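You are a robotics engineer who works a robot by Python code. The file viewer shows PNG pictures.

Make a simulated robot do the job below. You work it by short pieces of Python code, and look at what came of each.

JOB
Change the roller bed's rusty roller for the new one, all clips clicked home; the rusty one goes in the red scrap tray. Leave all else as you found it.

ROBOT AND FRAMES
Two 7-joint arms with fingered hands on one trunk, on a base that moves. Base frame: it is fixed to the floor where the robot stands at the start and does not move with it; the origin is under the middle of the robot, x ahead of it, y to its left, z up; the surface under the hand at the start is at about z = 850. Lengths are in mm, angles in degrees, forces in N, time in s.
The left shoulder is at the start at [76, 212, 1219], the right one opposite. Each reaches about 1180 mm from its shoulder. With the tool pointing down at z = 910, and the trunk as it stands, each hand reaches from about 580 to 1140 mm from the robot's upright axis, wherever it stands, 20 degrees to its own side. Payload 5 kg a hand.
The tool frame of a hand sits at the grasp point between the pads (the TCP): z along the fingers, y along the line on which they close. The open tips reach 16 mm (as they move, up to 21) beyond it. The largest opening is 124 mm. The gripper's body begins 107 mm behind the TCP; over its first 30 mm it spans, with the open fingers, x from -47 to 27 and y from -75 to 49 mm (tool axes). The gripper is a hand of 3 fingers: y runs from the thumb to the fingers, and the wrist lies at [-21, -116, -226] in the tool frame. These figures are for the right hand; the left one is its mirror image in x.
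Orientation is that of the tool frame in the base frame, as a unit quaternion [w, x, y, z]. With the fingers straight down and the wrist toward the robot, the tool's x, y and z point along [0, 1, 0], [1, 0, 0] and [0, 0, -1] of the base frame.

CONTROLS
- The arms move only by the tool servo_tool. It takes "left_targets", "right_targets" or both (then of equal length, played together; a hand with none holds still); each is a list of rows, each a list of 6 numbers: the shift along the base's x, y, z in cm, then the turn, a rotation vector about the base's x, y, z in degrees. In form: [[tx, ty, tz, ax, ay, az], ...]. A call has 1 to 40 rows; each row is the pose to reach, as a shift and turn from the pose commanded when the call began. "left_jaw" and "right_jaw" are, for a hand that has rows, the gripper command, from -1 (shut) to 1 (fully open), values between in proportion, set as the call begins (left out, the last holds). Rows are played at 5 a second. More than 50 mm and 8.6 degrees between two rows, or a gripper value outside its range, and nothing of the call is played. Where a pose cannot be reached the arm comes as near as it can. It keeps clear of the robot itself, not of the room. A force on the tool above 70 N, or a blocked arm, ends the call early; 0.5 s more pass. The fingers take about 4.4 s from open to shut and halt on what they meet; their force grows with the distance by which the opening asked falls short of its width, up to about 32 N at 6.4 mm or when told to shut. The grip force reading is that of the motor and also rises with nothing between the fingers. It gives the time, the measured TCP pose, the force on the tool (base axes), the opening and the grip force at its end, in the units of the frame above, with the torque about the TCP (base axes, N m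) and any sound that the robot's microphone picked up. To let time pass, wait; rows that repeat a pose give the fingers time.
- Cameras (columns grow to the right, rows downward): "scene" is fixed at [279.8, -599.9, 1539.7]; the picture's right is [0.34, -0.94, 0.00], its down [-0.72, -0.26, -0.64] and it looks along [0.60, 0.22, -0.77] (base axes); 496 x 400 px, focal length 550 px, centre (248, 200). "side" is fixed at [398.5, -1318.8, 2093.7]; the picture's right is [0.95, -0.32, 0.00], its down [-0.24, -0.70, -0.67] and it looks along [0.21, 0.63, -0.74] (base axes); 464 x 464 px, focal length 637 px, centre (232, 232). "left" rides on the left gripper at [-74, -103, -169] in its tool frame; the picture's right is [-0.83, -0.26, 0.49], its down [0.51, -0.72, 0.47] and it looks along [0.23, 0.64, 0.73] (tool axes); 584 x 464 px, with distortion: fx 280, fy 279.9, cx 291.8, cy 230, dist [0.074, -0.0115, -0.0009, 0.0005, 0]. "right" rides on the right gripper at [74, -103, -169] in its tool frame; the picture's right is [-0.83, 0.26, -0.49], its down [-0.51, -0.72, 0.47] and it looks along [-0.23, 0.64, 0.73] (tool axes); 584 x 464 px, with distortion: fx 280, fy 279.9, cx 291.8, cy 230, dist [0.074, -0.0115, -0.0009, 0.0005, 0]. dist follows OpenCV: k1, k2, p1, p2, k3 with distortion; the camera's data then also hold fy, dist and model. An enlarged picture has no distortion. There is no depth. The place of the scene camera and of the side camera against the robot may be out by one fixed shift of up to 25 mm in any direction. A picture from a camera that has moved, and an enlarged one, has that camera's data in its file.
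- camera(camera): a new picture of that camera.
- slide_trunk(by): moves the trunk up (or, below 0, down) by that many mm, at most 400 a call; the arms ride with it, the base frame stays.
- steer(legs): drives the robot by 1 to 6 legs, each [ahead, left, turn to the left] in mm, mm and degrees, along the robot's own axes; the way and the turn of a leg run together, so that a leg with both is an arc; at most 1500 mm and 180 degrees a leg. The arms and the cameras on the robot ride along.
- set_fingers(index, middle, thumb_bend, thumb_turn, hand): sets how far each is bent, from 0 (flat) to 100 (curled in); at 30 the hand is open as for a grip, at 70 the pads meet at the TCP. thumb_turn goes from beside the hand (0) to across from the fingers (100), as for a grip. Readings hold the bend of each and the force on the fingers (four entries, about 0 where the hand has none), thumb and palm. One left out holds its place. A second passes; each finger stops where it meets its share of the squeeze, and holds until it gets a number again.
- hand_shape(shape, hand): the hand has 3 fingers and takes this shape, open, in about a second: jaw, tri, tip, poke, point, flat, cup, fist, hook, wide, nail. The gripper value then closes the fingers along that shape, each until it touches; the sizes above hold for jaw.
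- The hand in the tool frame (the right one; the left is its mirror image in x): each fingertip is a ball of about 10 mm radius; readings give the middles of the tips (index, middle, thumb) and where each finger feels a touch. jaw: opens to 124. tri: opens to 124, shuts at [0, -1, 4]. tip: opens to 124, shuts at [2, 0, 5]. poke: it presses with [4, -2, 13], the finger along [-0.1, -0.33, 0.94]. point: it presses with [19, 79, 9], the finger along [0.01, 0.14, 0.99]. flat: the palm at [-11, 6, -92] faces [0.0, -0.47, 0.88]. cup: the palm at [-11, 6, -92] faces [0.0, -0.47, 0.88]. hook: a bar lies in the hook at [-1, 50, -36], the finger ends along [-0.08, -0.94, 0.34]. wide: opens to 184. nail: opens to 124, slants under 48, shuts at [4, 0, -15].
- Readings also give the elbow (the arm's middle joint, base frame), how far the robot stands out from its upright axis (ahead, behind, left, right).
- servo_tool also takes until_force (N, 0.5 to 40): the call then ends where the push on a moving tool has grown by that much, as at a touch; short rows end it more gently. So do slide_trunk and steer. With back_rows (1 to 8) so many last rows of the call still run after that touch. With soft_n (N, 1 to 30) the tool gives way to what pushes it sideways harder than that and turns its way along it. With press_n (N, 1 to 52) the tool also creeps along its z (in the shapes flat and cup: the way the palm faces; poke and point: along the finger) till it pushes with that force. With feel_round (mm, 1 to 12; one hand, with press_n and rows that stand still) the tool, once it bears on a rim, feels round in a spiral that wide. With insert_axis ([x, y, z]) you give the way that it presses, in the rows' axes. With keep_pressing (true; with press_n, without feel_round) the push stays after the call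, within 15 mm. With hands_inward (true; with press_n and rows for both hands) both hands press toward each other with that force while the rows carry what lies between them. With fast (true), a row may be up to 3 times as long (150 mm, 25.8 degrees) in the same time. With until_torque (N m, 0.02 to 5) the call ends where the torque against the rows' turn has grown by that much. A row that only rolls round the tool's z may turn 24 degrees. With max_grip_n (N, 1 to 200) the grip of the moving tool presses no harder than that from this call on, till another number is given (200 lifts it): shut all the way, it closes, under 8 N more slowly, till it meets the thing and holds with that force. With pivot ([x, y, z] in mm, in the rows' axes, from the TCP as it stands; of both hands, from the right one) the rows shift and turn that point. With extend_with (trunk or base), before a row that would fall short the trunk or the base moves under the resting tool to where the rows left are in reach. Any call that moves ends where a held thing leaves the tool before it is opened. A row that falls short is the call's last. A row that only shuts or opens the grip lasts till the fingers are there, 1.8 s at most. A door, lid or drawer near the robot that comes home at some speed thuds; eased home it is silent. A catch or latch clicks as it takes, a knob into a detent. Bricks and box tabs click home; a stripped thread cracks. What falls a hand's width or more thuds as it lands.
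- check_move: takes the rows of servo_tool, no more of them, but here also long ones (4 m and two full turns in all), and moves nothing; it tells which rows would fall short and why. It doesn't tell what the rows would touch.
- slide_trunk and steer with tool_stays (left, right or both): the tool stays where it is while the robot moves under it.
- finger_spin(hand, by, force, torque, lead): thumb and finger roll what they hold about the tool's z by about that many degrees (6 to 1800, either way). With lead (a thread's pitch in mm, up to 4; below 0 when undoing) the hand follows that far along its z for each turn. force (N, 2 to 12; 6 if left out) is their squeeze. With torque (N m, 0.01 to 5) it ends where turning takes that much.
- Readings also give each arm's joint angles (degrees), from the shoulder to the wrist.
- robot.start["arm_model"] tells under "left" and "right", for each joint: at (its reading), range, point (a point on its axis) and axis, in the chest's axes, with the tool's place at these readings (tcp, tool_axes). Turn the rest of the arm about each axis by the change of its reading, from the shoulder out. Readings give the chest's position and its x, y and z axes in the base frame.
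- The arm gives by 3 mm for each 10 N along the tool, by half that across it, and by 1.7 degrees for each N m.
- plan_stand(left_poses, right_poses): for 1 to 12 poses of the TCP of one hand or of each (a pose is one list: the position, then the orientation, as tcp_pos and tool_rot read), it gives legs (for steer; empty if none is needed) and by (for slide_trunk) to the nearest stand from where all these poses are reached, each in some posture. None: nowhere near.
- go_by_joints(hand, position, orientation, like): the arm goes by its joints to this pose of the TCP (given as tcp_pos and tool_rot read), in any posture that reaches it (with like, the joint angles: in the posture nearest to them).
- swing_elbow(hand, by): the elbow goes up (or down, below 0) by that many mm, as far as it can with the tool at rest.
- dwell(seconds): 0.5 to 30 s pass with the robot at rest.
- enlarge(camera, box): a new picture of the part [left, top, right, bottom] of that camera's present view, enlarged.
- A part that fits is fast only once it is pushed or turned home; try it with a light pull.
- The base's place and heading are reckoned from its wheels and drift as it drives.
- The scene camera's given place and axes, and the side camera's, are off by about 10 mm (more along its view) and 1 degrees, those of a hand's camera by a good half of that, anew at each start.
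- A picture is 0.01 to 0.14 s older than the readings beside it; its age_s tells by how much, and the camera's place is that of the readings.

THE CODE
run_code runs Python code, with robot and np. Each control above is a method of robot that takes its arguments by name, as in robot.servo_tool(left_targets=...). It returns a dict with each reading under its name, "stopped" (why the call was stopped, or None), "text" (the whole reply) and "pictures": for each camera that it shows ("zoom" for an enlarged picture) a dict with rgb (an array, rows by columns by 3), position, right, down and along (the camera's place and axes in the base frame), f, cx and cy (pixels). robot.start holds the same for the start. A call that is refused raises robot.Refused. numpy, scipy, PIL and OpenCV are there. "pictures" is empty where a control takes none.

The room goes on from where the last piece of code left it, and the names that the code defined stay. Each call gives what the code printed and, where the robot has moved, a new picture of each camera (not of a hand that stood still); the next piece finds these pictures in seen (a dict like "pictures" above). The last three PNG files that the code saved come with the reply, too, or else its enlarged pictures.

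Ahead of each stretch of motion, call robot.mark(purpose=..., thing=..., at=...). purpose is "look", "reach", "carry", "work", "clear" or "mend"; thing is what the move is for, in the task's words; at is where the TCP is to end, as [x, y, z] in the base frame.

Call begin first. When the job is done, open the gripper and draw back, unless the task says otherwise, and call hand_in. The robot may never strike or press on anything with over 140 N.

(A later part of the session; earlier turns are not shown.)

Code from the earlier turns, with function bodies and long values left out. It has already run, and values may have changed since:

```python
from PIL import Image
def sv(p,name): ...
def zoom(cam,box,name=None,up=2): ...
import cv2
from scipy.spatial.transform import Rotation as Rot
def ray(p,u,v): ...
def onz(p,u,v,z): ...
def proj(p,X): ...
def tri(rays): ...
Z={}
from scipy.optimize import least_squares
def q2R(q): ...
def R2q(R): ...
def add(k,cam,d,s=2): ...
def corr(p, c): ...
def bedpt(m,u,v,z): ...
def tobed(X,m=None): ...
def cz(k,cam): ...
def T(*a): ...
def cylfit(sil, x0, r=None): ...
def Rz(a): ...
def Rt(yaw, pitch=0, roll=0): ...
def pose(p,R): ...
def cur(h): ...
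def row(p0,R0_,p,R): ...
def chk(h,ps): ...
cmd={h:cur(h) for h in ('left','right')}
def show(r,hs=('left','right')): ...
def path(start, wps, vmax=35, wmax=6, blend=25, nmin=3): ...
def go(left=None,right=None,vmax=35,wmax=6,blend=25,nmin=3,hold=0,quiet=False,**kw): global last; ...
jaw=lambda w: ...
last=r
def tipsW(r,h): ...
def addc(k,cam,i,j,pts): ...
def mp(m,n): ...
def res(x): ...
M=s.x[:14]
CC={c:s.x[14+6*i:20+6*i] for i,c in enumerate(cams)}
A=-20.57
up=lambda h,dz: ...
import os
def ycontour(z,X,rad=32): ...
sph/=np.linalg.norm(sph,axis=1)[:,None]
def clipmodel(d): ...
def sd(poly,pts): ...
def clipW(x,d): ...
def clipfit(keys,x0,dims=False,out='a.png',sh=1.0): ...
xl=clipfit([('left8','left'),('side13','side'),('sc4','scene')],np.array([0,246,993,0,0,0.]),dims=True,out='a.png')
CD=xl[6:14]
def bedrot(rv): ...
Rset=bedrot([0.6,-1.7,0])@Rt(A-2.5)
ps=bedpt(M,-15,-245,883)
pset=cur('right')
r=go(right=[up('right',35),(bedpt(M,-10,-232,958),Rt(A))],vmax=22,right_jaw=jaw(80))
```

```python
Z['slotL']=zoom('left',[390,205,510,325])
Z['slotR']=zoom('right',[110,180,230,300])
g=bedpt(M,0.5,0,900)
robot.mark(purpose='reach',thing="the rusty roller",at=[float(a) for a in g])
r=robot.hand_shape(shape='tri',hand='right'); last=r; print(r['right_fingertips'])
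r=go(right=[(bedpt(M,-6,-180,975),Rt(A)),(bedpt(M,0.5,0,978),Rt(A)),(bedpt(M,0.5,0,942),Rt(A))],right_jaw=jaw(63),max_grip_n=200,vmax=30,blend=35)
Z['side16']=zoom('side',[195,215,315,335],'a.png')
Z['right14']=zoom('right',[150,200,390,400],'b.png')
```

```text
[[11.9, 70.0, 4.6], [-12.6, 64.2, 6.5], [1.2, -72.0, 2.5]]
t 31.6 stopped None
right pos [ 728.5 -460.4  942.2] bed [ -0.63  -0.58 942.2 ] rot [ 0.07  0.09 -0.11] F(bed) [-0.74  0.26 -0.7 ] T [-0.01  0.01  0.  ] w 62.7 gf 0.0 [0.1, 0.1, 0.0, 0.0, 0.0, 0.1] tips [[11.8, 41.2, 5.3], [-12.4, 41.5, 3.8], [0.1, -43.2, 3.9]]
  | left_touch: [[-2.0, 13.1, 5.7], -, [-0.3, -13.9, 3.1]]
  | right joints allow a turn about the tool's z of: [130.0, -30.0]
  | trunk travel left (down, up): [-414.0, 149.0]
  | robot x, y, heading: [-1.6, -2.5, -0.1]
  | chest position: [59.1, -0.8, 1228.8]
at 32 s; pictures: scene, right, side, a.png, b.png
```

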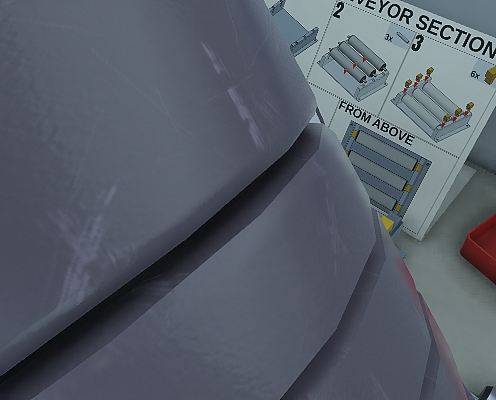

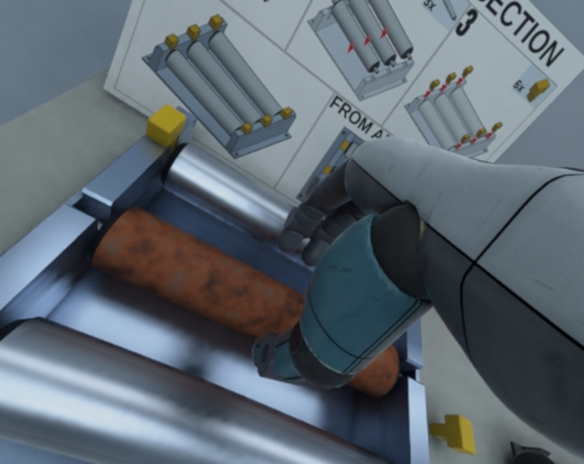

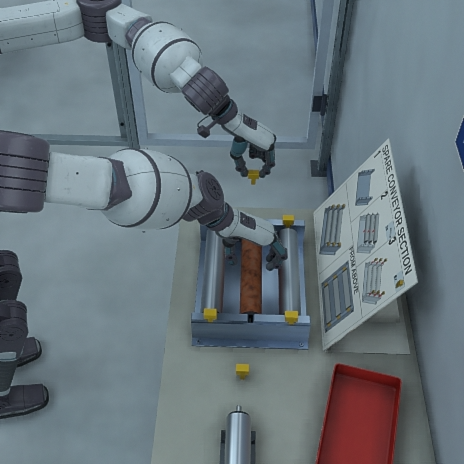

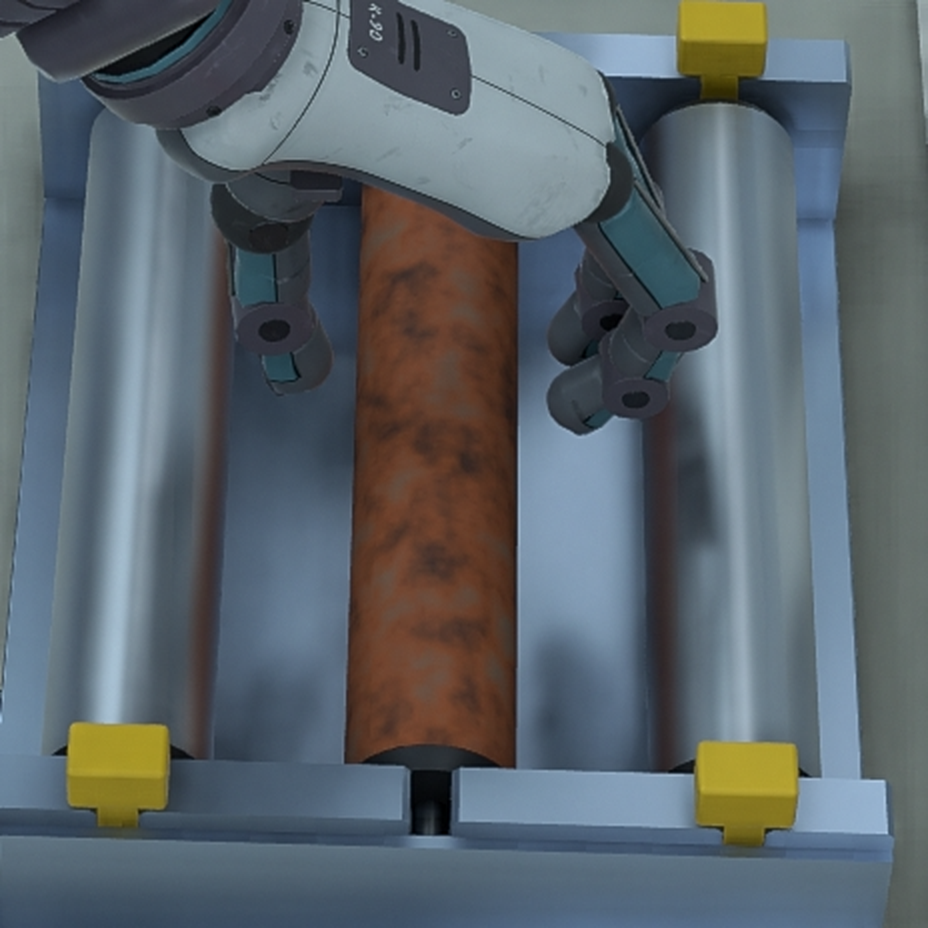

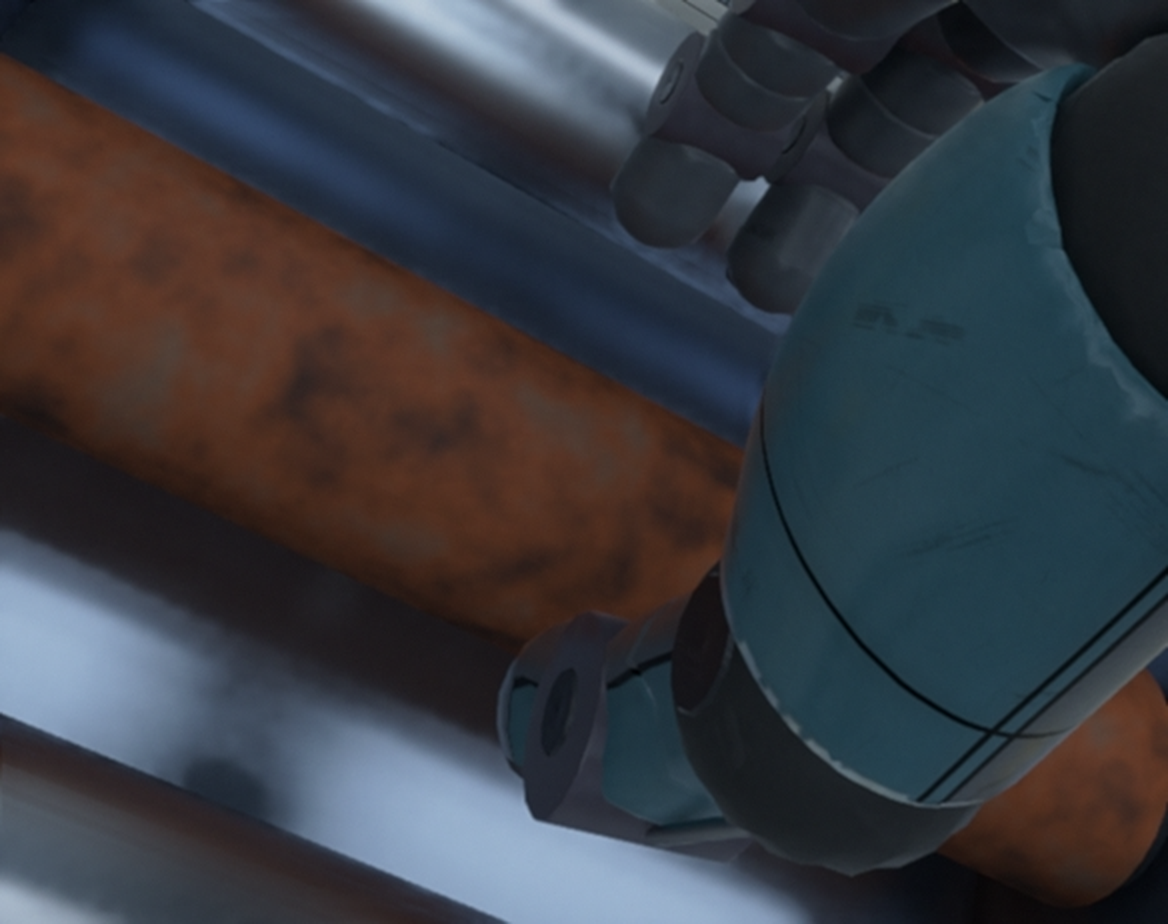

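```python
Rr=Rt(A,5)
g=bedpt(M,0.8,0,900.5)
r=go(right=[(g+[0,0,22],Rr),(g,Rr)],right_jaw=jaw(58),vmax=10,until_force=4)
if r['stopped'] is None:
    r=go(right=[(g,Rr)],right_jaw=-1,max_grip_n=26,nmin=1,hold=3)
GR=r
Z['side17']=zoom('side',[195,215,315,335],'a.png')
Z['right15']=zoom('right',[20,130,200,290],'b.png')
Z['right15b']=zoom('right',[340,290,480,410])
Z['left9']=zoom('left',[400,215,490,305],'c.png')
```

```text
t 33.8 stopped None
right pos [ 728.7 -458.7  901. ] bed [ -1.05   1.08 901.  ] rot [ 0.39 -4.87 -0.14] F(bed) [ 0.41  0.05 -0.2 ] T [-0.02 -0.01  0.  ] w 58.3 gf 0.0 [0.1, 0.0, 0.0, 0.0, 0.1, 0.1] tips [[12.2, 37.3, 4.0], [-11.9, 39.0, 4.0], [0.7, -38.9, 2.9]]
  | left_touch: [[-2.3, 13.5, 5.0], -, [-0.5, -13.8, 3.0]]
  | right joints allow a turn about the tool's z of: [120.0, -360.0]
  | trunk travel left (down, up): [-414.0, 149.0]
  | robot x, y, heading: [-1.6, -2.5, -0.1]
  | chest position: [59.2, -0.8, 1228.8]
t 35.6 stopped None
right pos [ 728.6 -458.9  901. ] bed [ -1.07   0.86 901.  ] rot [ 0.39 -4.87 -0.24] F(bed) [ 0.19 -0.78 -0.3 ] T [ 0.02 -0.02 -0.06] w 41.3 gf 26.1 [12.4, 11.6, 0.0, 0.0, 24.1, 0.1] tips [[13.2, 31.6, 5.1], [-12.0, 30.8, 5.2], [-0.3, -32.2, 3.9]]
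  | left_mean force: [-0.04, -0.01, -0.15]
  | left_touch: [[-2.1, 14.0, 5.1], -, [0.5, -13.9, 3.6]]
  | right_mean force: [-0.12, -0.25, -0.06]
  | right_touch: [[12.9, 24.6, 4.4], [-12.5, 25.2, 4.2], [0.2, -24.8, 3.9]]
  | right joints allow a turn about the tool's z of: [120.0, -360.0]
  | trunk travel left (down, up): [-414.0, 149.0]
  | robot x, y, heading: [-1.6, -2.5, -0.1]
  | chest position: [59.2, -0.8, 1228.8]
at 36 s; pictures: scene, right, side, a.png, b.png, c.png
```

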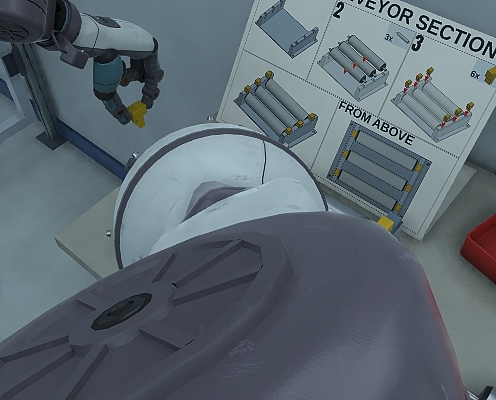

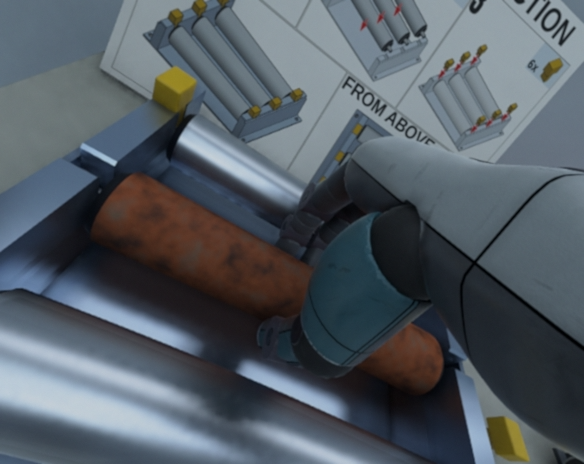

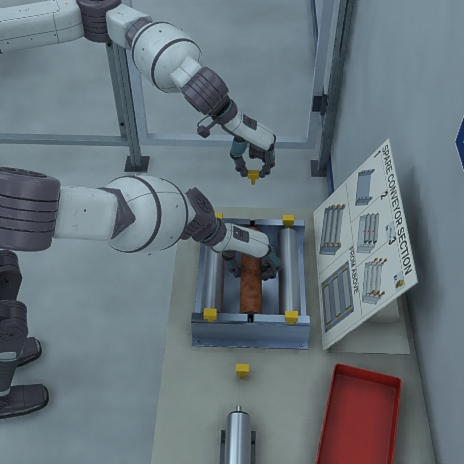

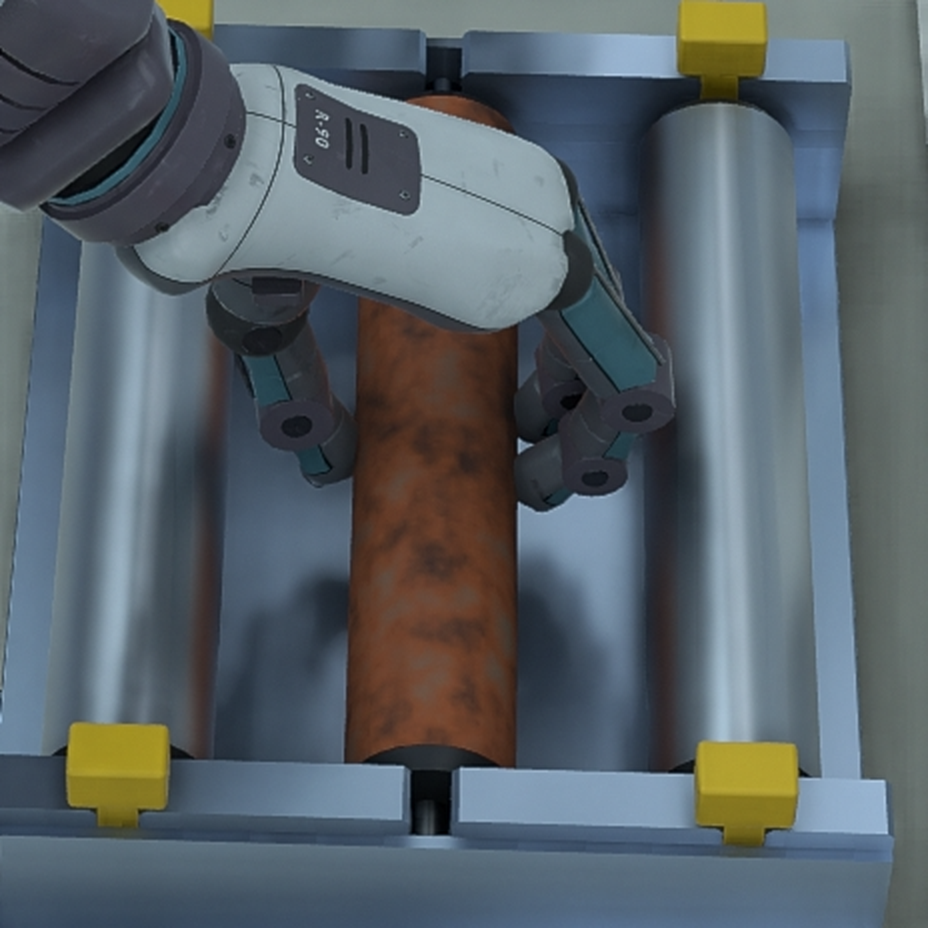

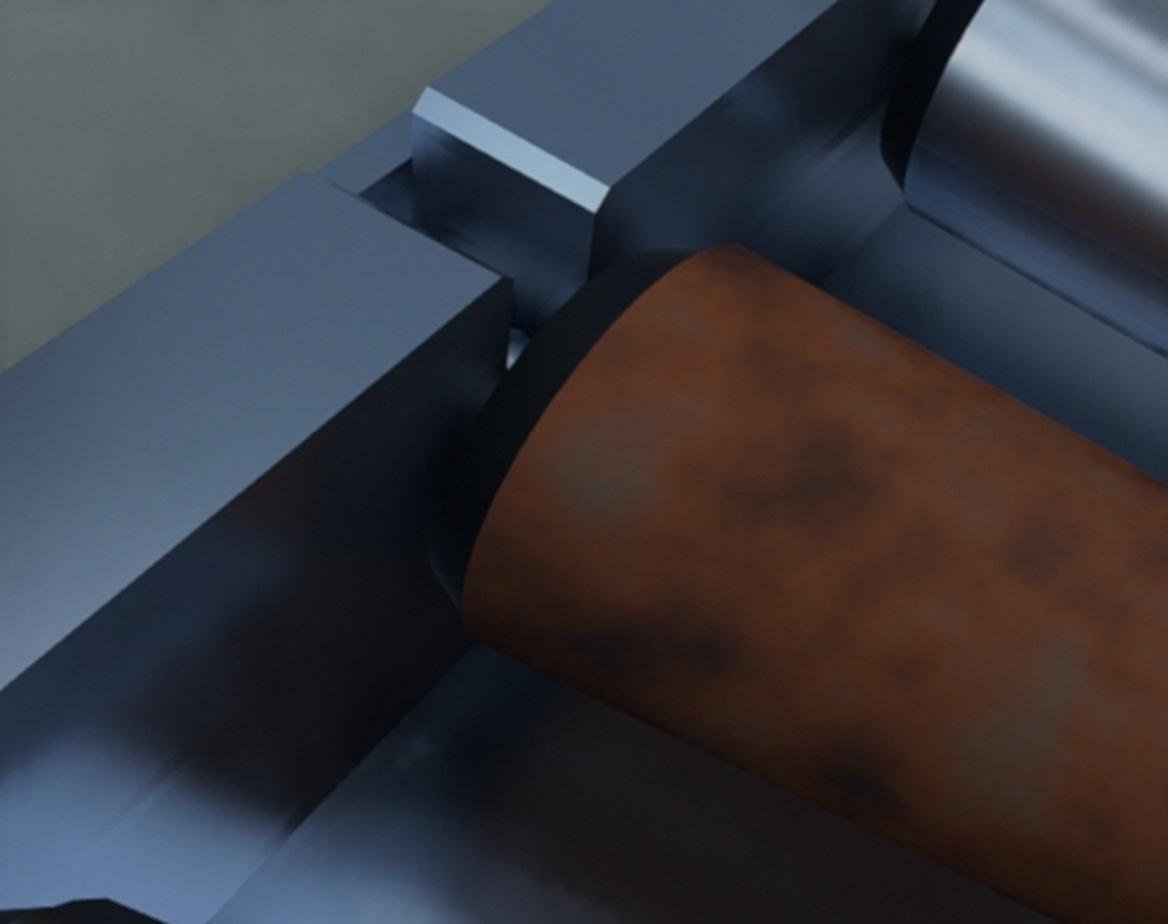

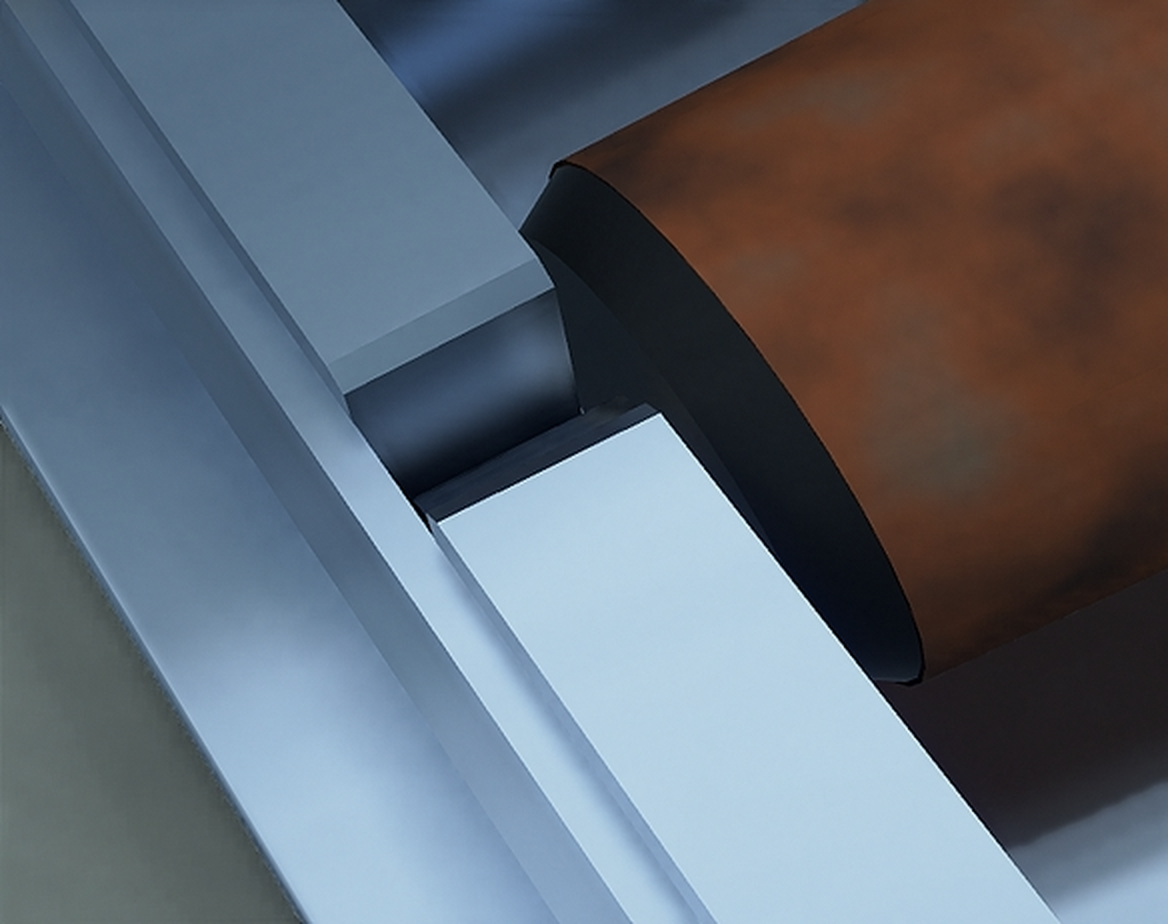

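```python
robot.mark(purpose='carry',thing="the rusty roller, to the red scrap tray",at=[779.,-917.,884.])
r=go(right=[up('right',38)],vmax=6,until_force=22)
LIFT=r
Z['side18']=zoom('side',[195,215,315,335],'a.png')
Z['right16']=zoom('right',[20,130,200,290],'b.png')
Z['right16b']=zoom('right',[340,290,480,410])
Z['left10']=zoom('left',[400,205,500,305],'c.png')
```

```text
t 37.8 stopped None
right pos [ 730.5 -459.6  937.4] bed [  0.96   0.87 937.4 ] rot [ 0.46 -4.78 -0.14] F(bed) [ 0.13 -0.06 -7.1 ] T [-0.03  0.03 -0.04] w 41.0 gf 25.9 [11.9, 11.8, 0.0, 0.0, 23.6, 0.0] tips [[13.2, 31.6, 5.1], [-12.0, 30.8, 5.2], [-0.3, -32.2, 3.9]]
  | left_touch: [[-3.3, 13.6, 4.9], -, [-0.5, -14.4, 3.2]]
  | right_touch: [[12.8, 24.0, 4.9], [-12.1, 25.0, 3.2], [-0.2, -24.8, 4.3]]
  | right joints allow a turn about the tool's z of: [130.0, -360.0]
  | trunk travel left (down, up): [-414.0, 149.0]
  | robot x, y, heading: [-1.6, -2.5, -0.1]
  | chest position: [59.3, 0.4, 1228.5]
at 38 s; pictures: scene, right, side, a.png, b.png, c.png
```

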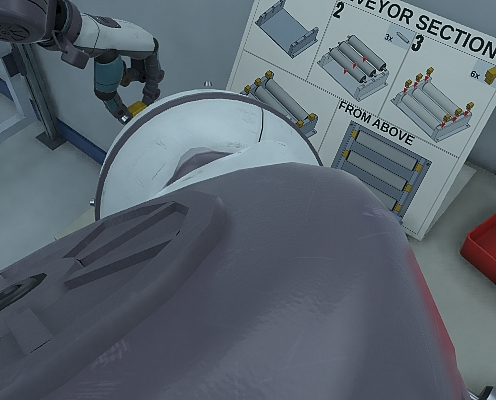

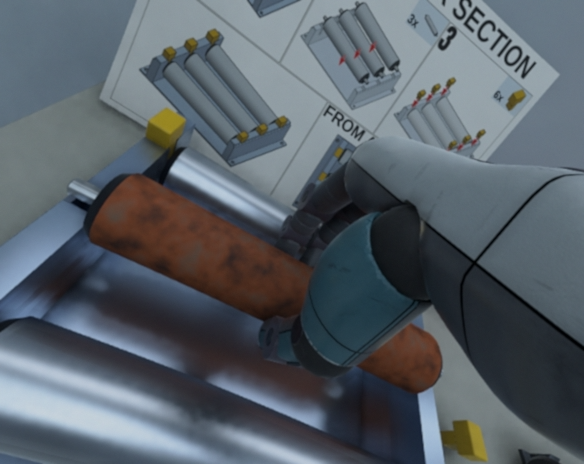

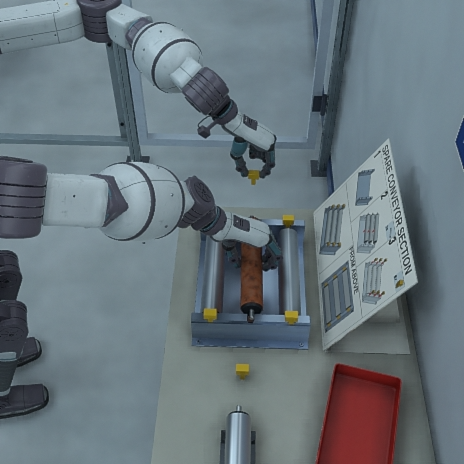

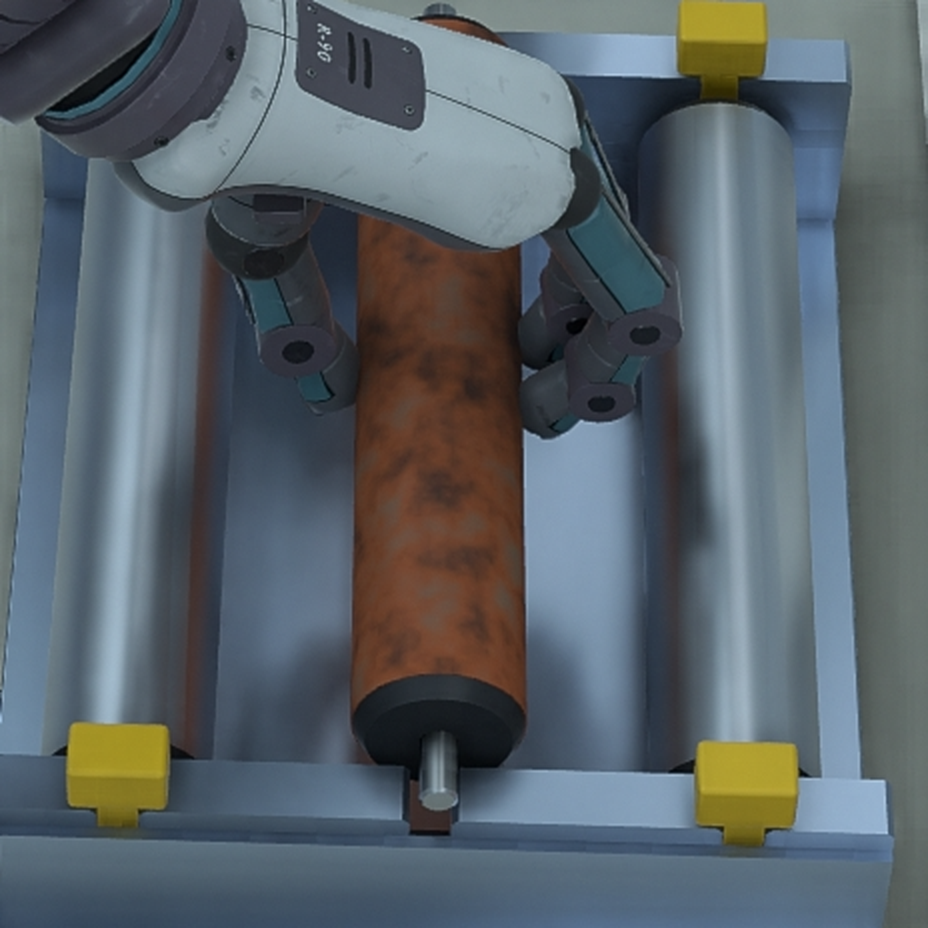

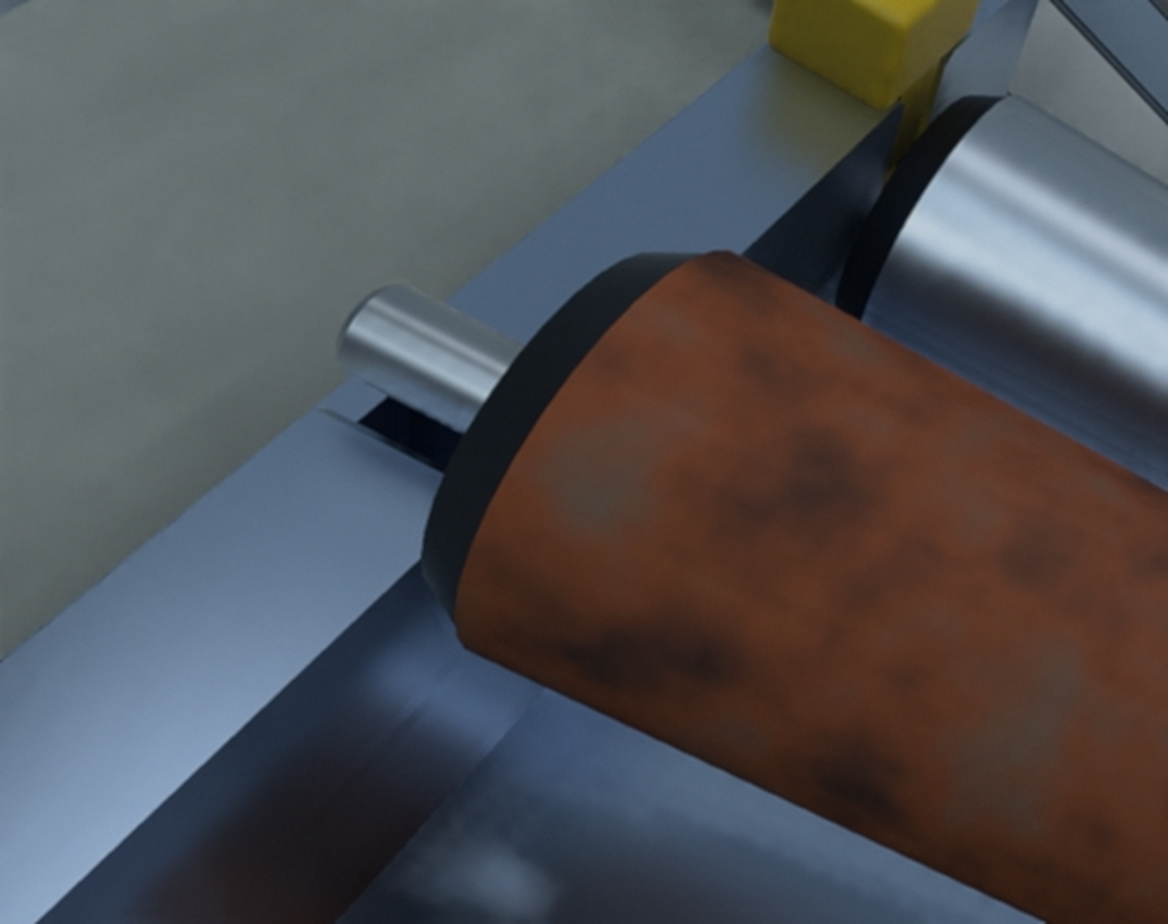

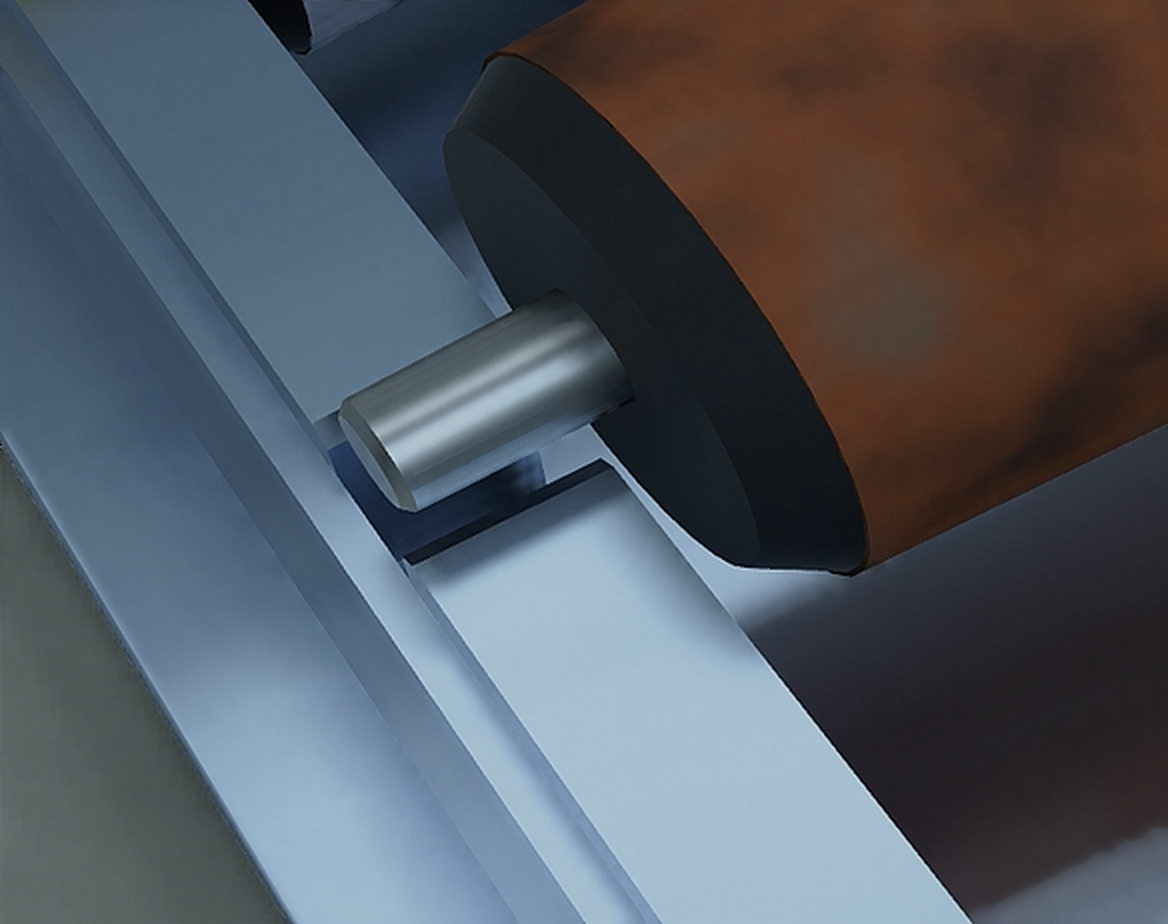

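```python
print(T(('sc3','scene',882,135),('side3','side',240,152)))
S3=cz('side3','side'); C3=cz('sc3','scene')
for zr in (897,902):
    print(zr,[onz(S3,u/2,v/2,zr)[:2] for u,v in [(231,168),(82,926),(268,143),(728,252),(752,285),(686,926)]],[onz(C3,u/2,v/2,zr)[:2] for u,v in [(888,128),(990,56),(885,160),(990,242)]])
print('floor',[onz(S3,u/2,v/2,856)[:2] for u,v in [(245,232),(700,345),(640,926)]])
a0,a1,b0,b1,c0,c1=[onz(S3,u/2,v/2,900)[:2] for u,v in [(231,168),(82,926),(268,143),(728,252),(752,285),(686,926)]]
d=(a1-a0)/np.linalg.norm(a1-a0)+(c1-c0)/np.linalg.norm(c1-c0); d/=np.linalg.norm(d)
AT=np.degrees(np.arctan2(d[0],-d[1])); nT=np.array([-d[1],d[0]])
e0=(b0+b1)/2; e0=e0+nT*(((a0+a1+c0+c1)/4-e0)@nT)
print(d,AT,e0,'width',(c0-a0)@nT)
tc=e0+d*172; print(tc,tobed(np.r_[tc,0]))
RT=Rt(AT,5)
wp=[(bedpt(M,0,0,992),Rr),(bedpt(M,20,-280,992),Rt(A-4,5)),(np.r_[tc,975],RT),(np.r_[tc,945],RT)]
print(chk('right',wp+[(np.r_[tc,882],RT)]))
```

```text
(array([ 816.58, -743.12,  900.3 ]), array([ 181.25, -234.26,  900.3 ]), array([2.37, 2.37]))
897 [array([ 811.32, -746.93]), array([ 691.04, -923.05]), array([ 823.93, -743.2 ]), array([ 925.52, -811.85]), array([ 926.85, -822.49]), array([ 828.89, -969.52])] [array([ 825.95, -744.63]), array([ 872.22, -776.88]), array([ 811.14, -744.97]), array([ 787.67, -782.45])]
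902 [array([ 809.56, -749.33]), array([ 689.79, -924.71]), array([ 822.12, -745.61]), array([ 923.28, -813.97]), array([ 924.61, -824.57]), array([ 827.06, -970.98])] [array([ 821.69, -743.54]), array([ 867.6 , -775.54]), array([ 807.  , -743.88]), array([ 783.71, -781.06])]
floor [array([ 821.07, -746.59]), array([ 923.24, -816.95]), array([ 833.05, -953.91])]
[-0.56 -0.83] -34.00142615259823 [ 872.92 -778.49] width 137.68583399402397
[ 776.74 -921.08] [ 206.55 -414.86    0.  ]
every row is in reach
right fingertips at the last pose, as now bent (base frame): [[809.0, -928.0, 880.0], [795.0, -949.0, 880.0], [750.0, -904.0, 876.0]]
at 38 s; pictures: scene, side
```

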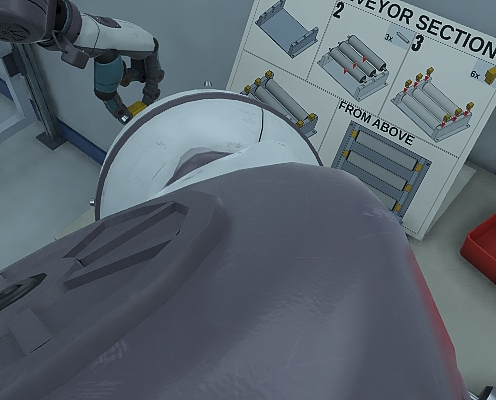

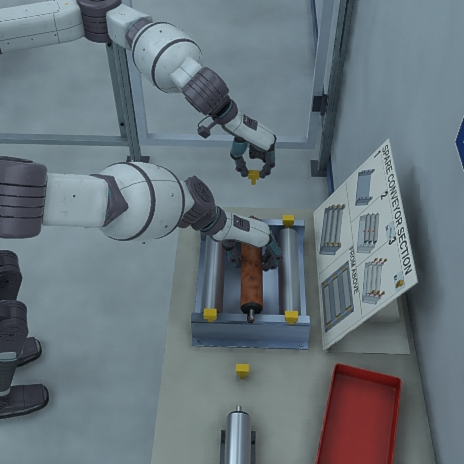

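```python
robot.mark(purpose='carry',thing="the rusty roller, to the red scrap tray",at=[float(tc[0]),float(tc[1]),884.])
r=go(right=wp,vmax=28,blend=40)
Z['side19']=zoom('side',[290,335,419,464],'a.png')
Z['right17']=zoom('right',[320,280,520,464],'b.png')
os.remove('c.png')
```

```text
t 43.6 stopped None
right pos [ 776.2 -919.9  945.1] bed [ 205.63 -413.95  945.1 ] rot [ -0.37  -4.77 -13.57] F(bed) [ 0.81 -0.44 -6.  ] T [0.01 0.04 0.  ] w 41.0 gf 25.9 [11.7, 12.0, 0.0, 0.1, 23.6, 0.0] tips [[12.1, 30.4, 4.7], [-12.0, 30.8, 5.2], [1.2, -33.6, 4.1]]
  | left_touch: [[-2.5, 13.8, 4.6], -, [0.4, -14.2, 3.3]]
  | right_touch: [[11.7, 23.7, 5.0], [-12.6, 24.0, 4.2], [0.9, -24.5, 3.4]]
  | right joints allow a turn about the tool's z of: [80.0, -30.0]
  | trunk travel left (down, up): [-414.0, 149.0]
  | robot x, y, heading: [-1.6, -2.5, -0.1]
  | chest position: [59.4, -0.1, 1228.6]
at 44 s; pictures: scene, right, side, a.png, b.png
```

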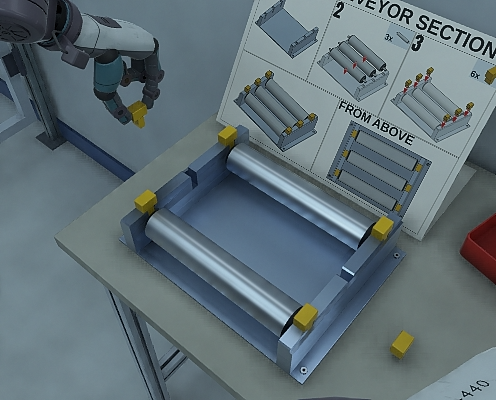

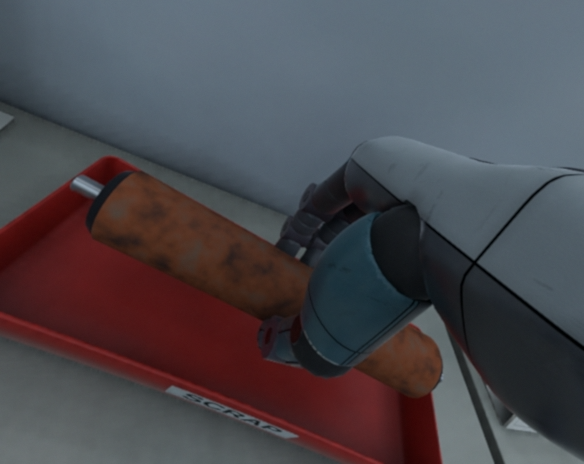

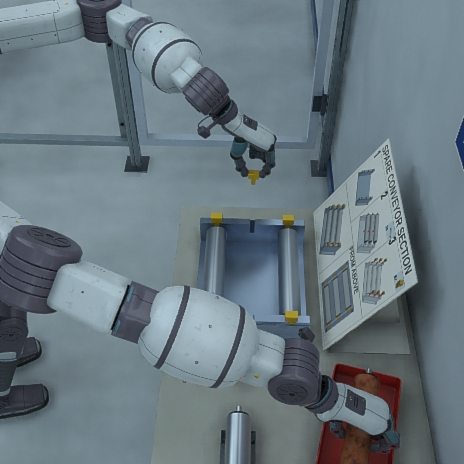

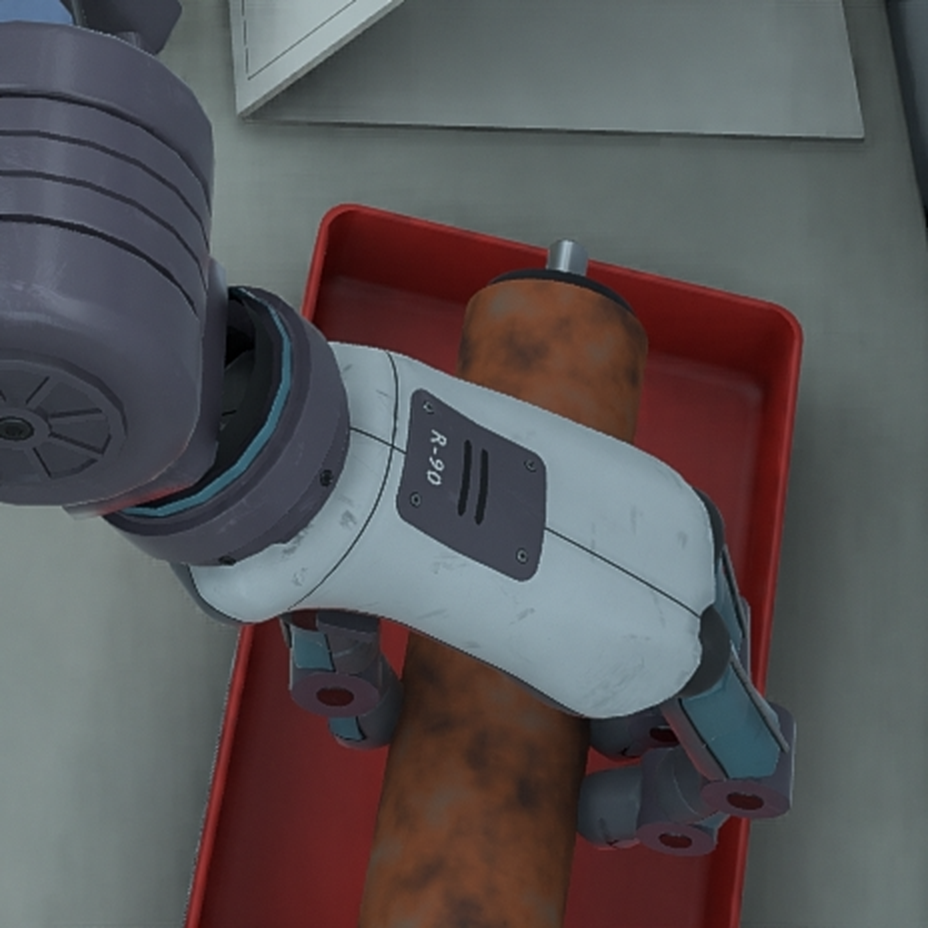

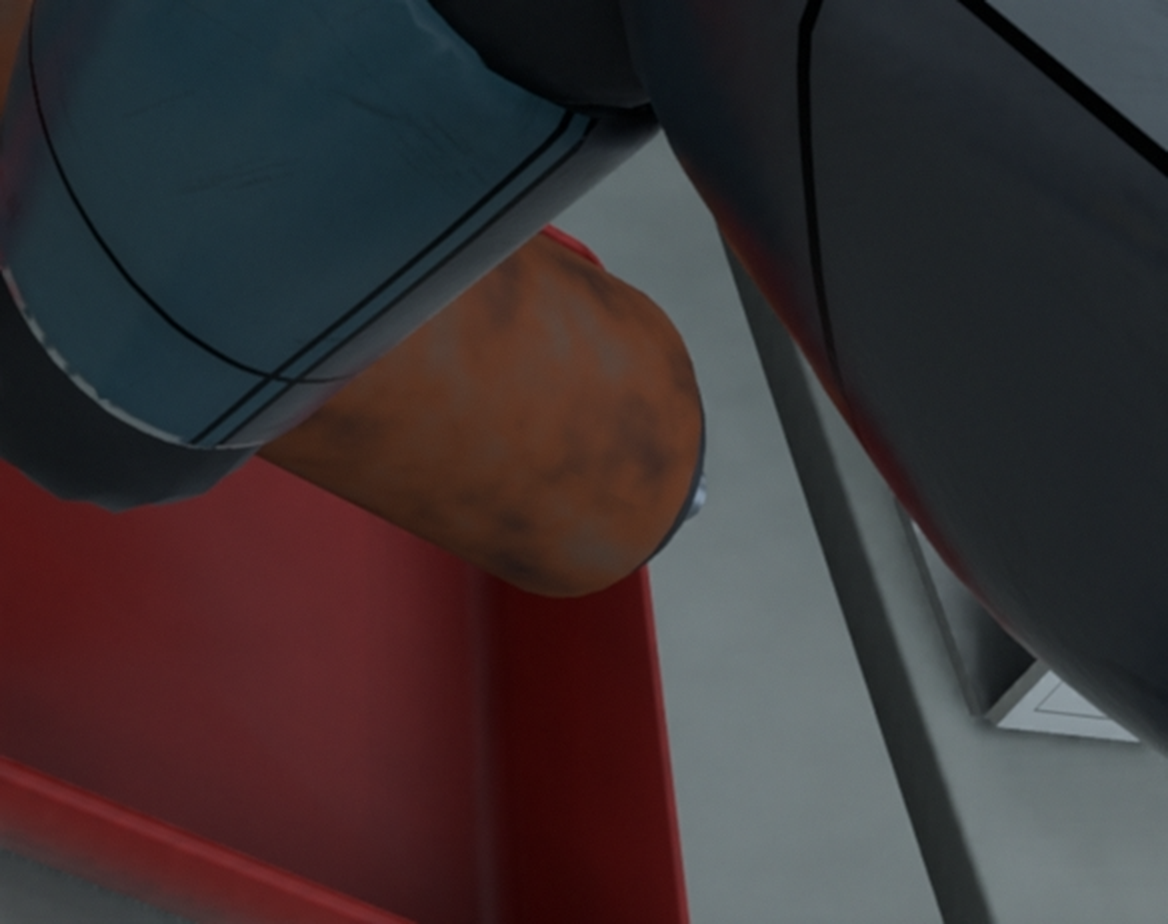

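```python
P=cz('right17','right'); PR=corr(seen['right'],CC['right'])
tt=lambda X:np.array([(X[:2]-e0)@nT,(X[:2]-e0)@d,X[2]])
print('far rim',[tt(onz(P,u/2,v/2,900)) for u,v in [(647,570),(689,920)]],'far floor',[tt(onz(P,u/2,v/2,857)) for u,v in [(480,600),(490,900)]])
print('near rim',[tt(onz(PR,u,v,900)) for u,v in [(0,229),(100,158),(0,316),(160,376),(125,159)]])
print('tcp',tt(np.array(last['right_tcp_pos'])))
Z['sc5']=zoom('scene',[310,240,430,370],'a.png')
Z['sc6']=zoom('scene',[150,140,240,215],'b.png')
```

```text
far rim [array([  3.72, 363.53, 900.  ]), array([-50.86, 363.3 , 900.  ])] far floor [array([  4.07, 363.85, 857.  ]), array([-48.17, 362.69, 857.  ])]
near rim [array([-25.18,  -0.53, 900.  ]), array([ 59.33,  -0.36, 900.  ]), array([-66.52,  34.25, 900.  ]), array([-67.9 , 121.14, 900.  ]), array([ 71.66,  11.88, 900.  ])]
tcp [ -1.11 171.32 945.1 ]
at 44 s; pictures: a.png, b.png
```

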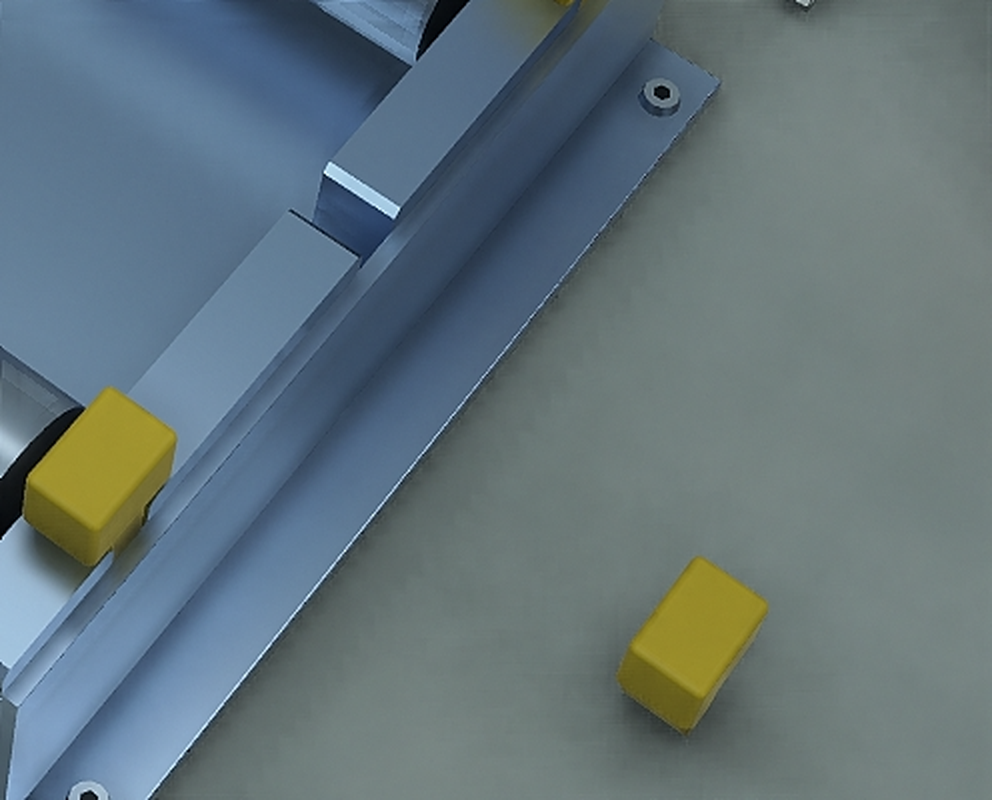

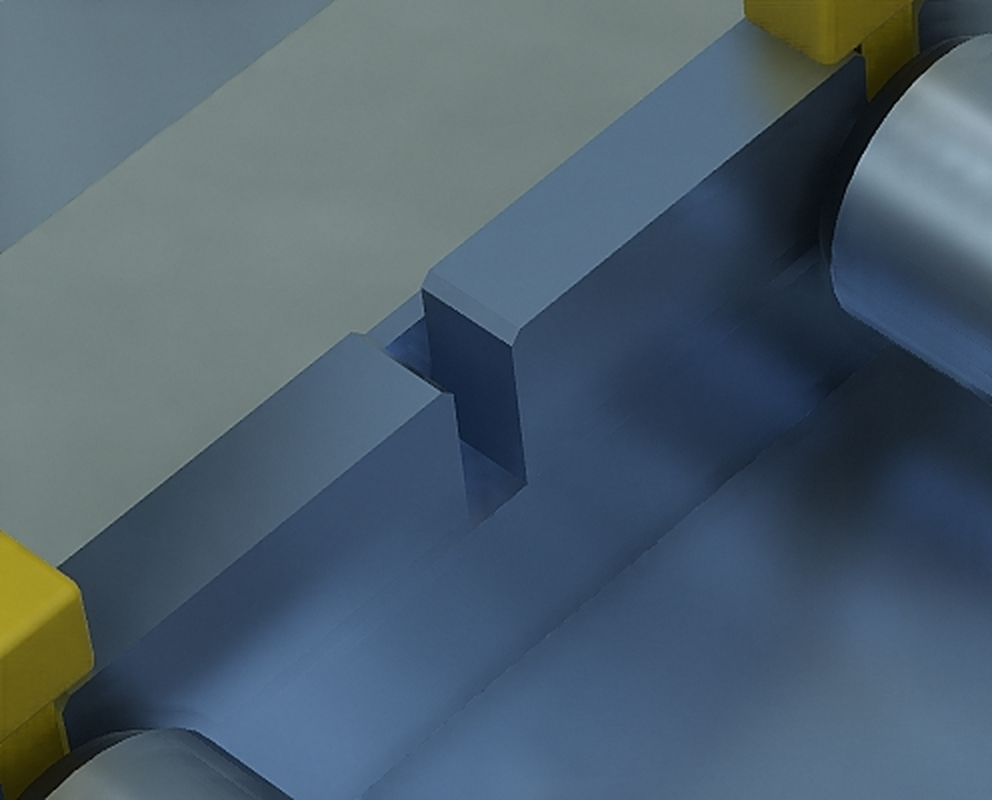

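```python
tc=e0+d*177-nT*1.5
robot.mark(purpose='carry',thing="the rusty roller, into the red scrap tray",at=[float(tc[0]),float(tc[1]),884.])
r=go(right=[(np.r_[tc,925],RT),(np.r_[tc,896],RT)],vmax=14)
r=go(right=[(np.r_[tc,876],RT)],vmax=2.5,until_force=6)
```

```text
t 45.3 stopped None
right pos [ 772.1 -923.1  895.3] bed [ 202.91 -418.38  895.3 ] rot [ -0.37  -4.77 -13.57] F(bed) [ 0.94 -0.5  -6.5 ] T [0.03 0.02 0.  ] w 41.0 gf 26.4 [11.7, 11.9, 0.0, 0.1, 23.7, 0.0] tips [[12.1, 30.4, 4.7], [-12.0, 30.8, 5.2], [1.2, -33.6, 4.1]]
  | left_touch: [[-2.5, 14.1, 4.9], -, [-0.3, -13.8, 3.6]]
  | right_touch: [[12.2, 24.2, 4.8], [-11.6, 24.2, 4.4], [1.3, -24.7, 3.4]]
  | right joints allow a turn about the tool's z of: [70.0, -30.0]
  | trunk travel left (down, up): [-414.0, 149.0]
  | robot x, y, heading: [-1.6, -2.5, -0.1]
  | chest position: [60.1, -0.8, 1228.8]
t 47.5 stopped stopped in row 9 (right hand): the force on the tool changed by as much as was asked; the commanded pose now lies on the row's line, as far along as the tool got
right pos [ 772.  -923.3  884.2] bed [ 202.89 -418.61  884.2 ] rot [ -0.37  -4.77 -13.57] F(bed) [ 0.41  0.9  -3.2 ] T [0.06 0.02 0.  ] w 41.0 gf 26.3 [12.0, 12.2, 0.0, 0.0, 24.2, 0.1] tips [[12.1, 30.4, 4.7], [-12.0, 30.8, 5.2], [-0.6, -33.0, 4.3]]
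  | left_touch: [[-2.8, 14.4, 5.6], -, [-0.2, -13.9, 2.9]]
  | right_touch: [[11.3, 24.1, 4.6], [-11.7, 23.5, 4.1], [0.5, -25.1, 4.1]]
  | right joints allow a turn about the tool's z of: [70.0, -30.0]
  | trunk travel left (down, up): [-414.0, 150.0]
  | robot x, y, heading: [-1.6, -2.5, -0.1]
  | chest position: [58.8, -0.3, 1228.7]
  | stopped in row 9 (right hand): the force on the tool changed by as much as was asked; the commanded pose now lies on the row's line, as far along as the tool got
at 48 s; pictures: scene, right, side
```

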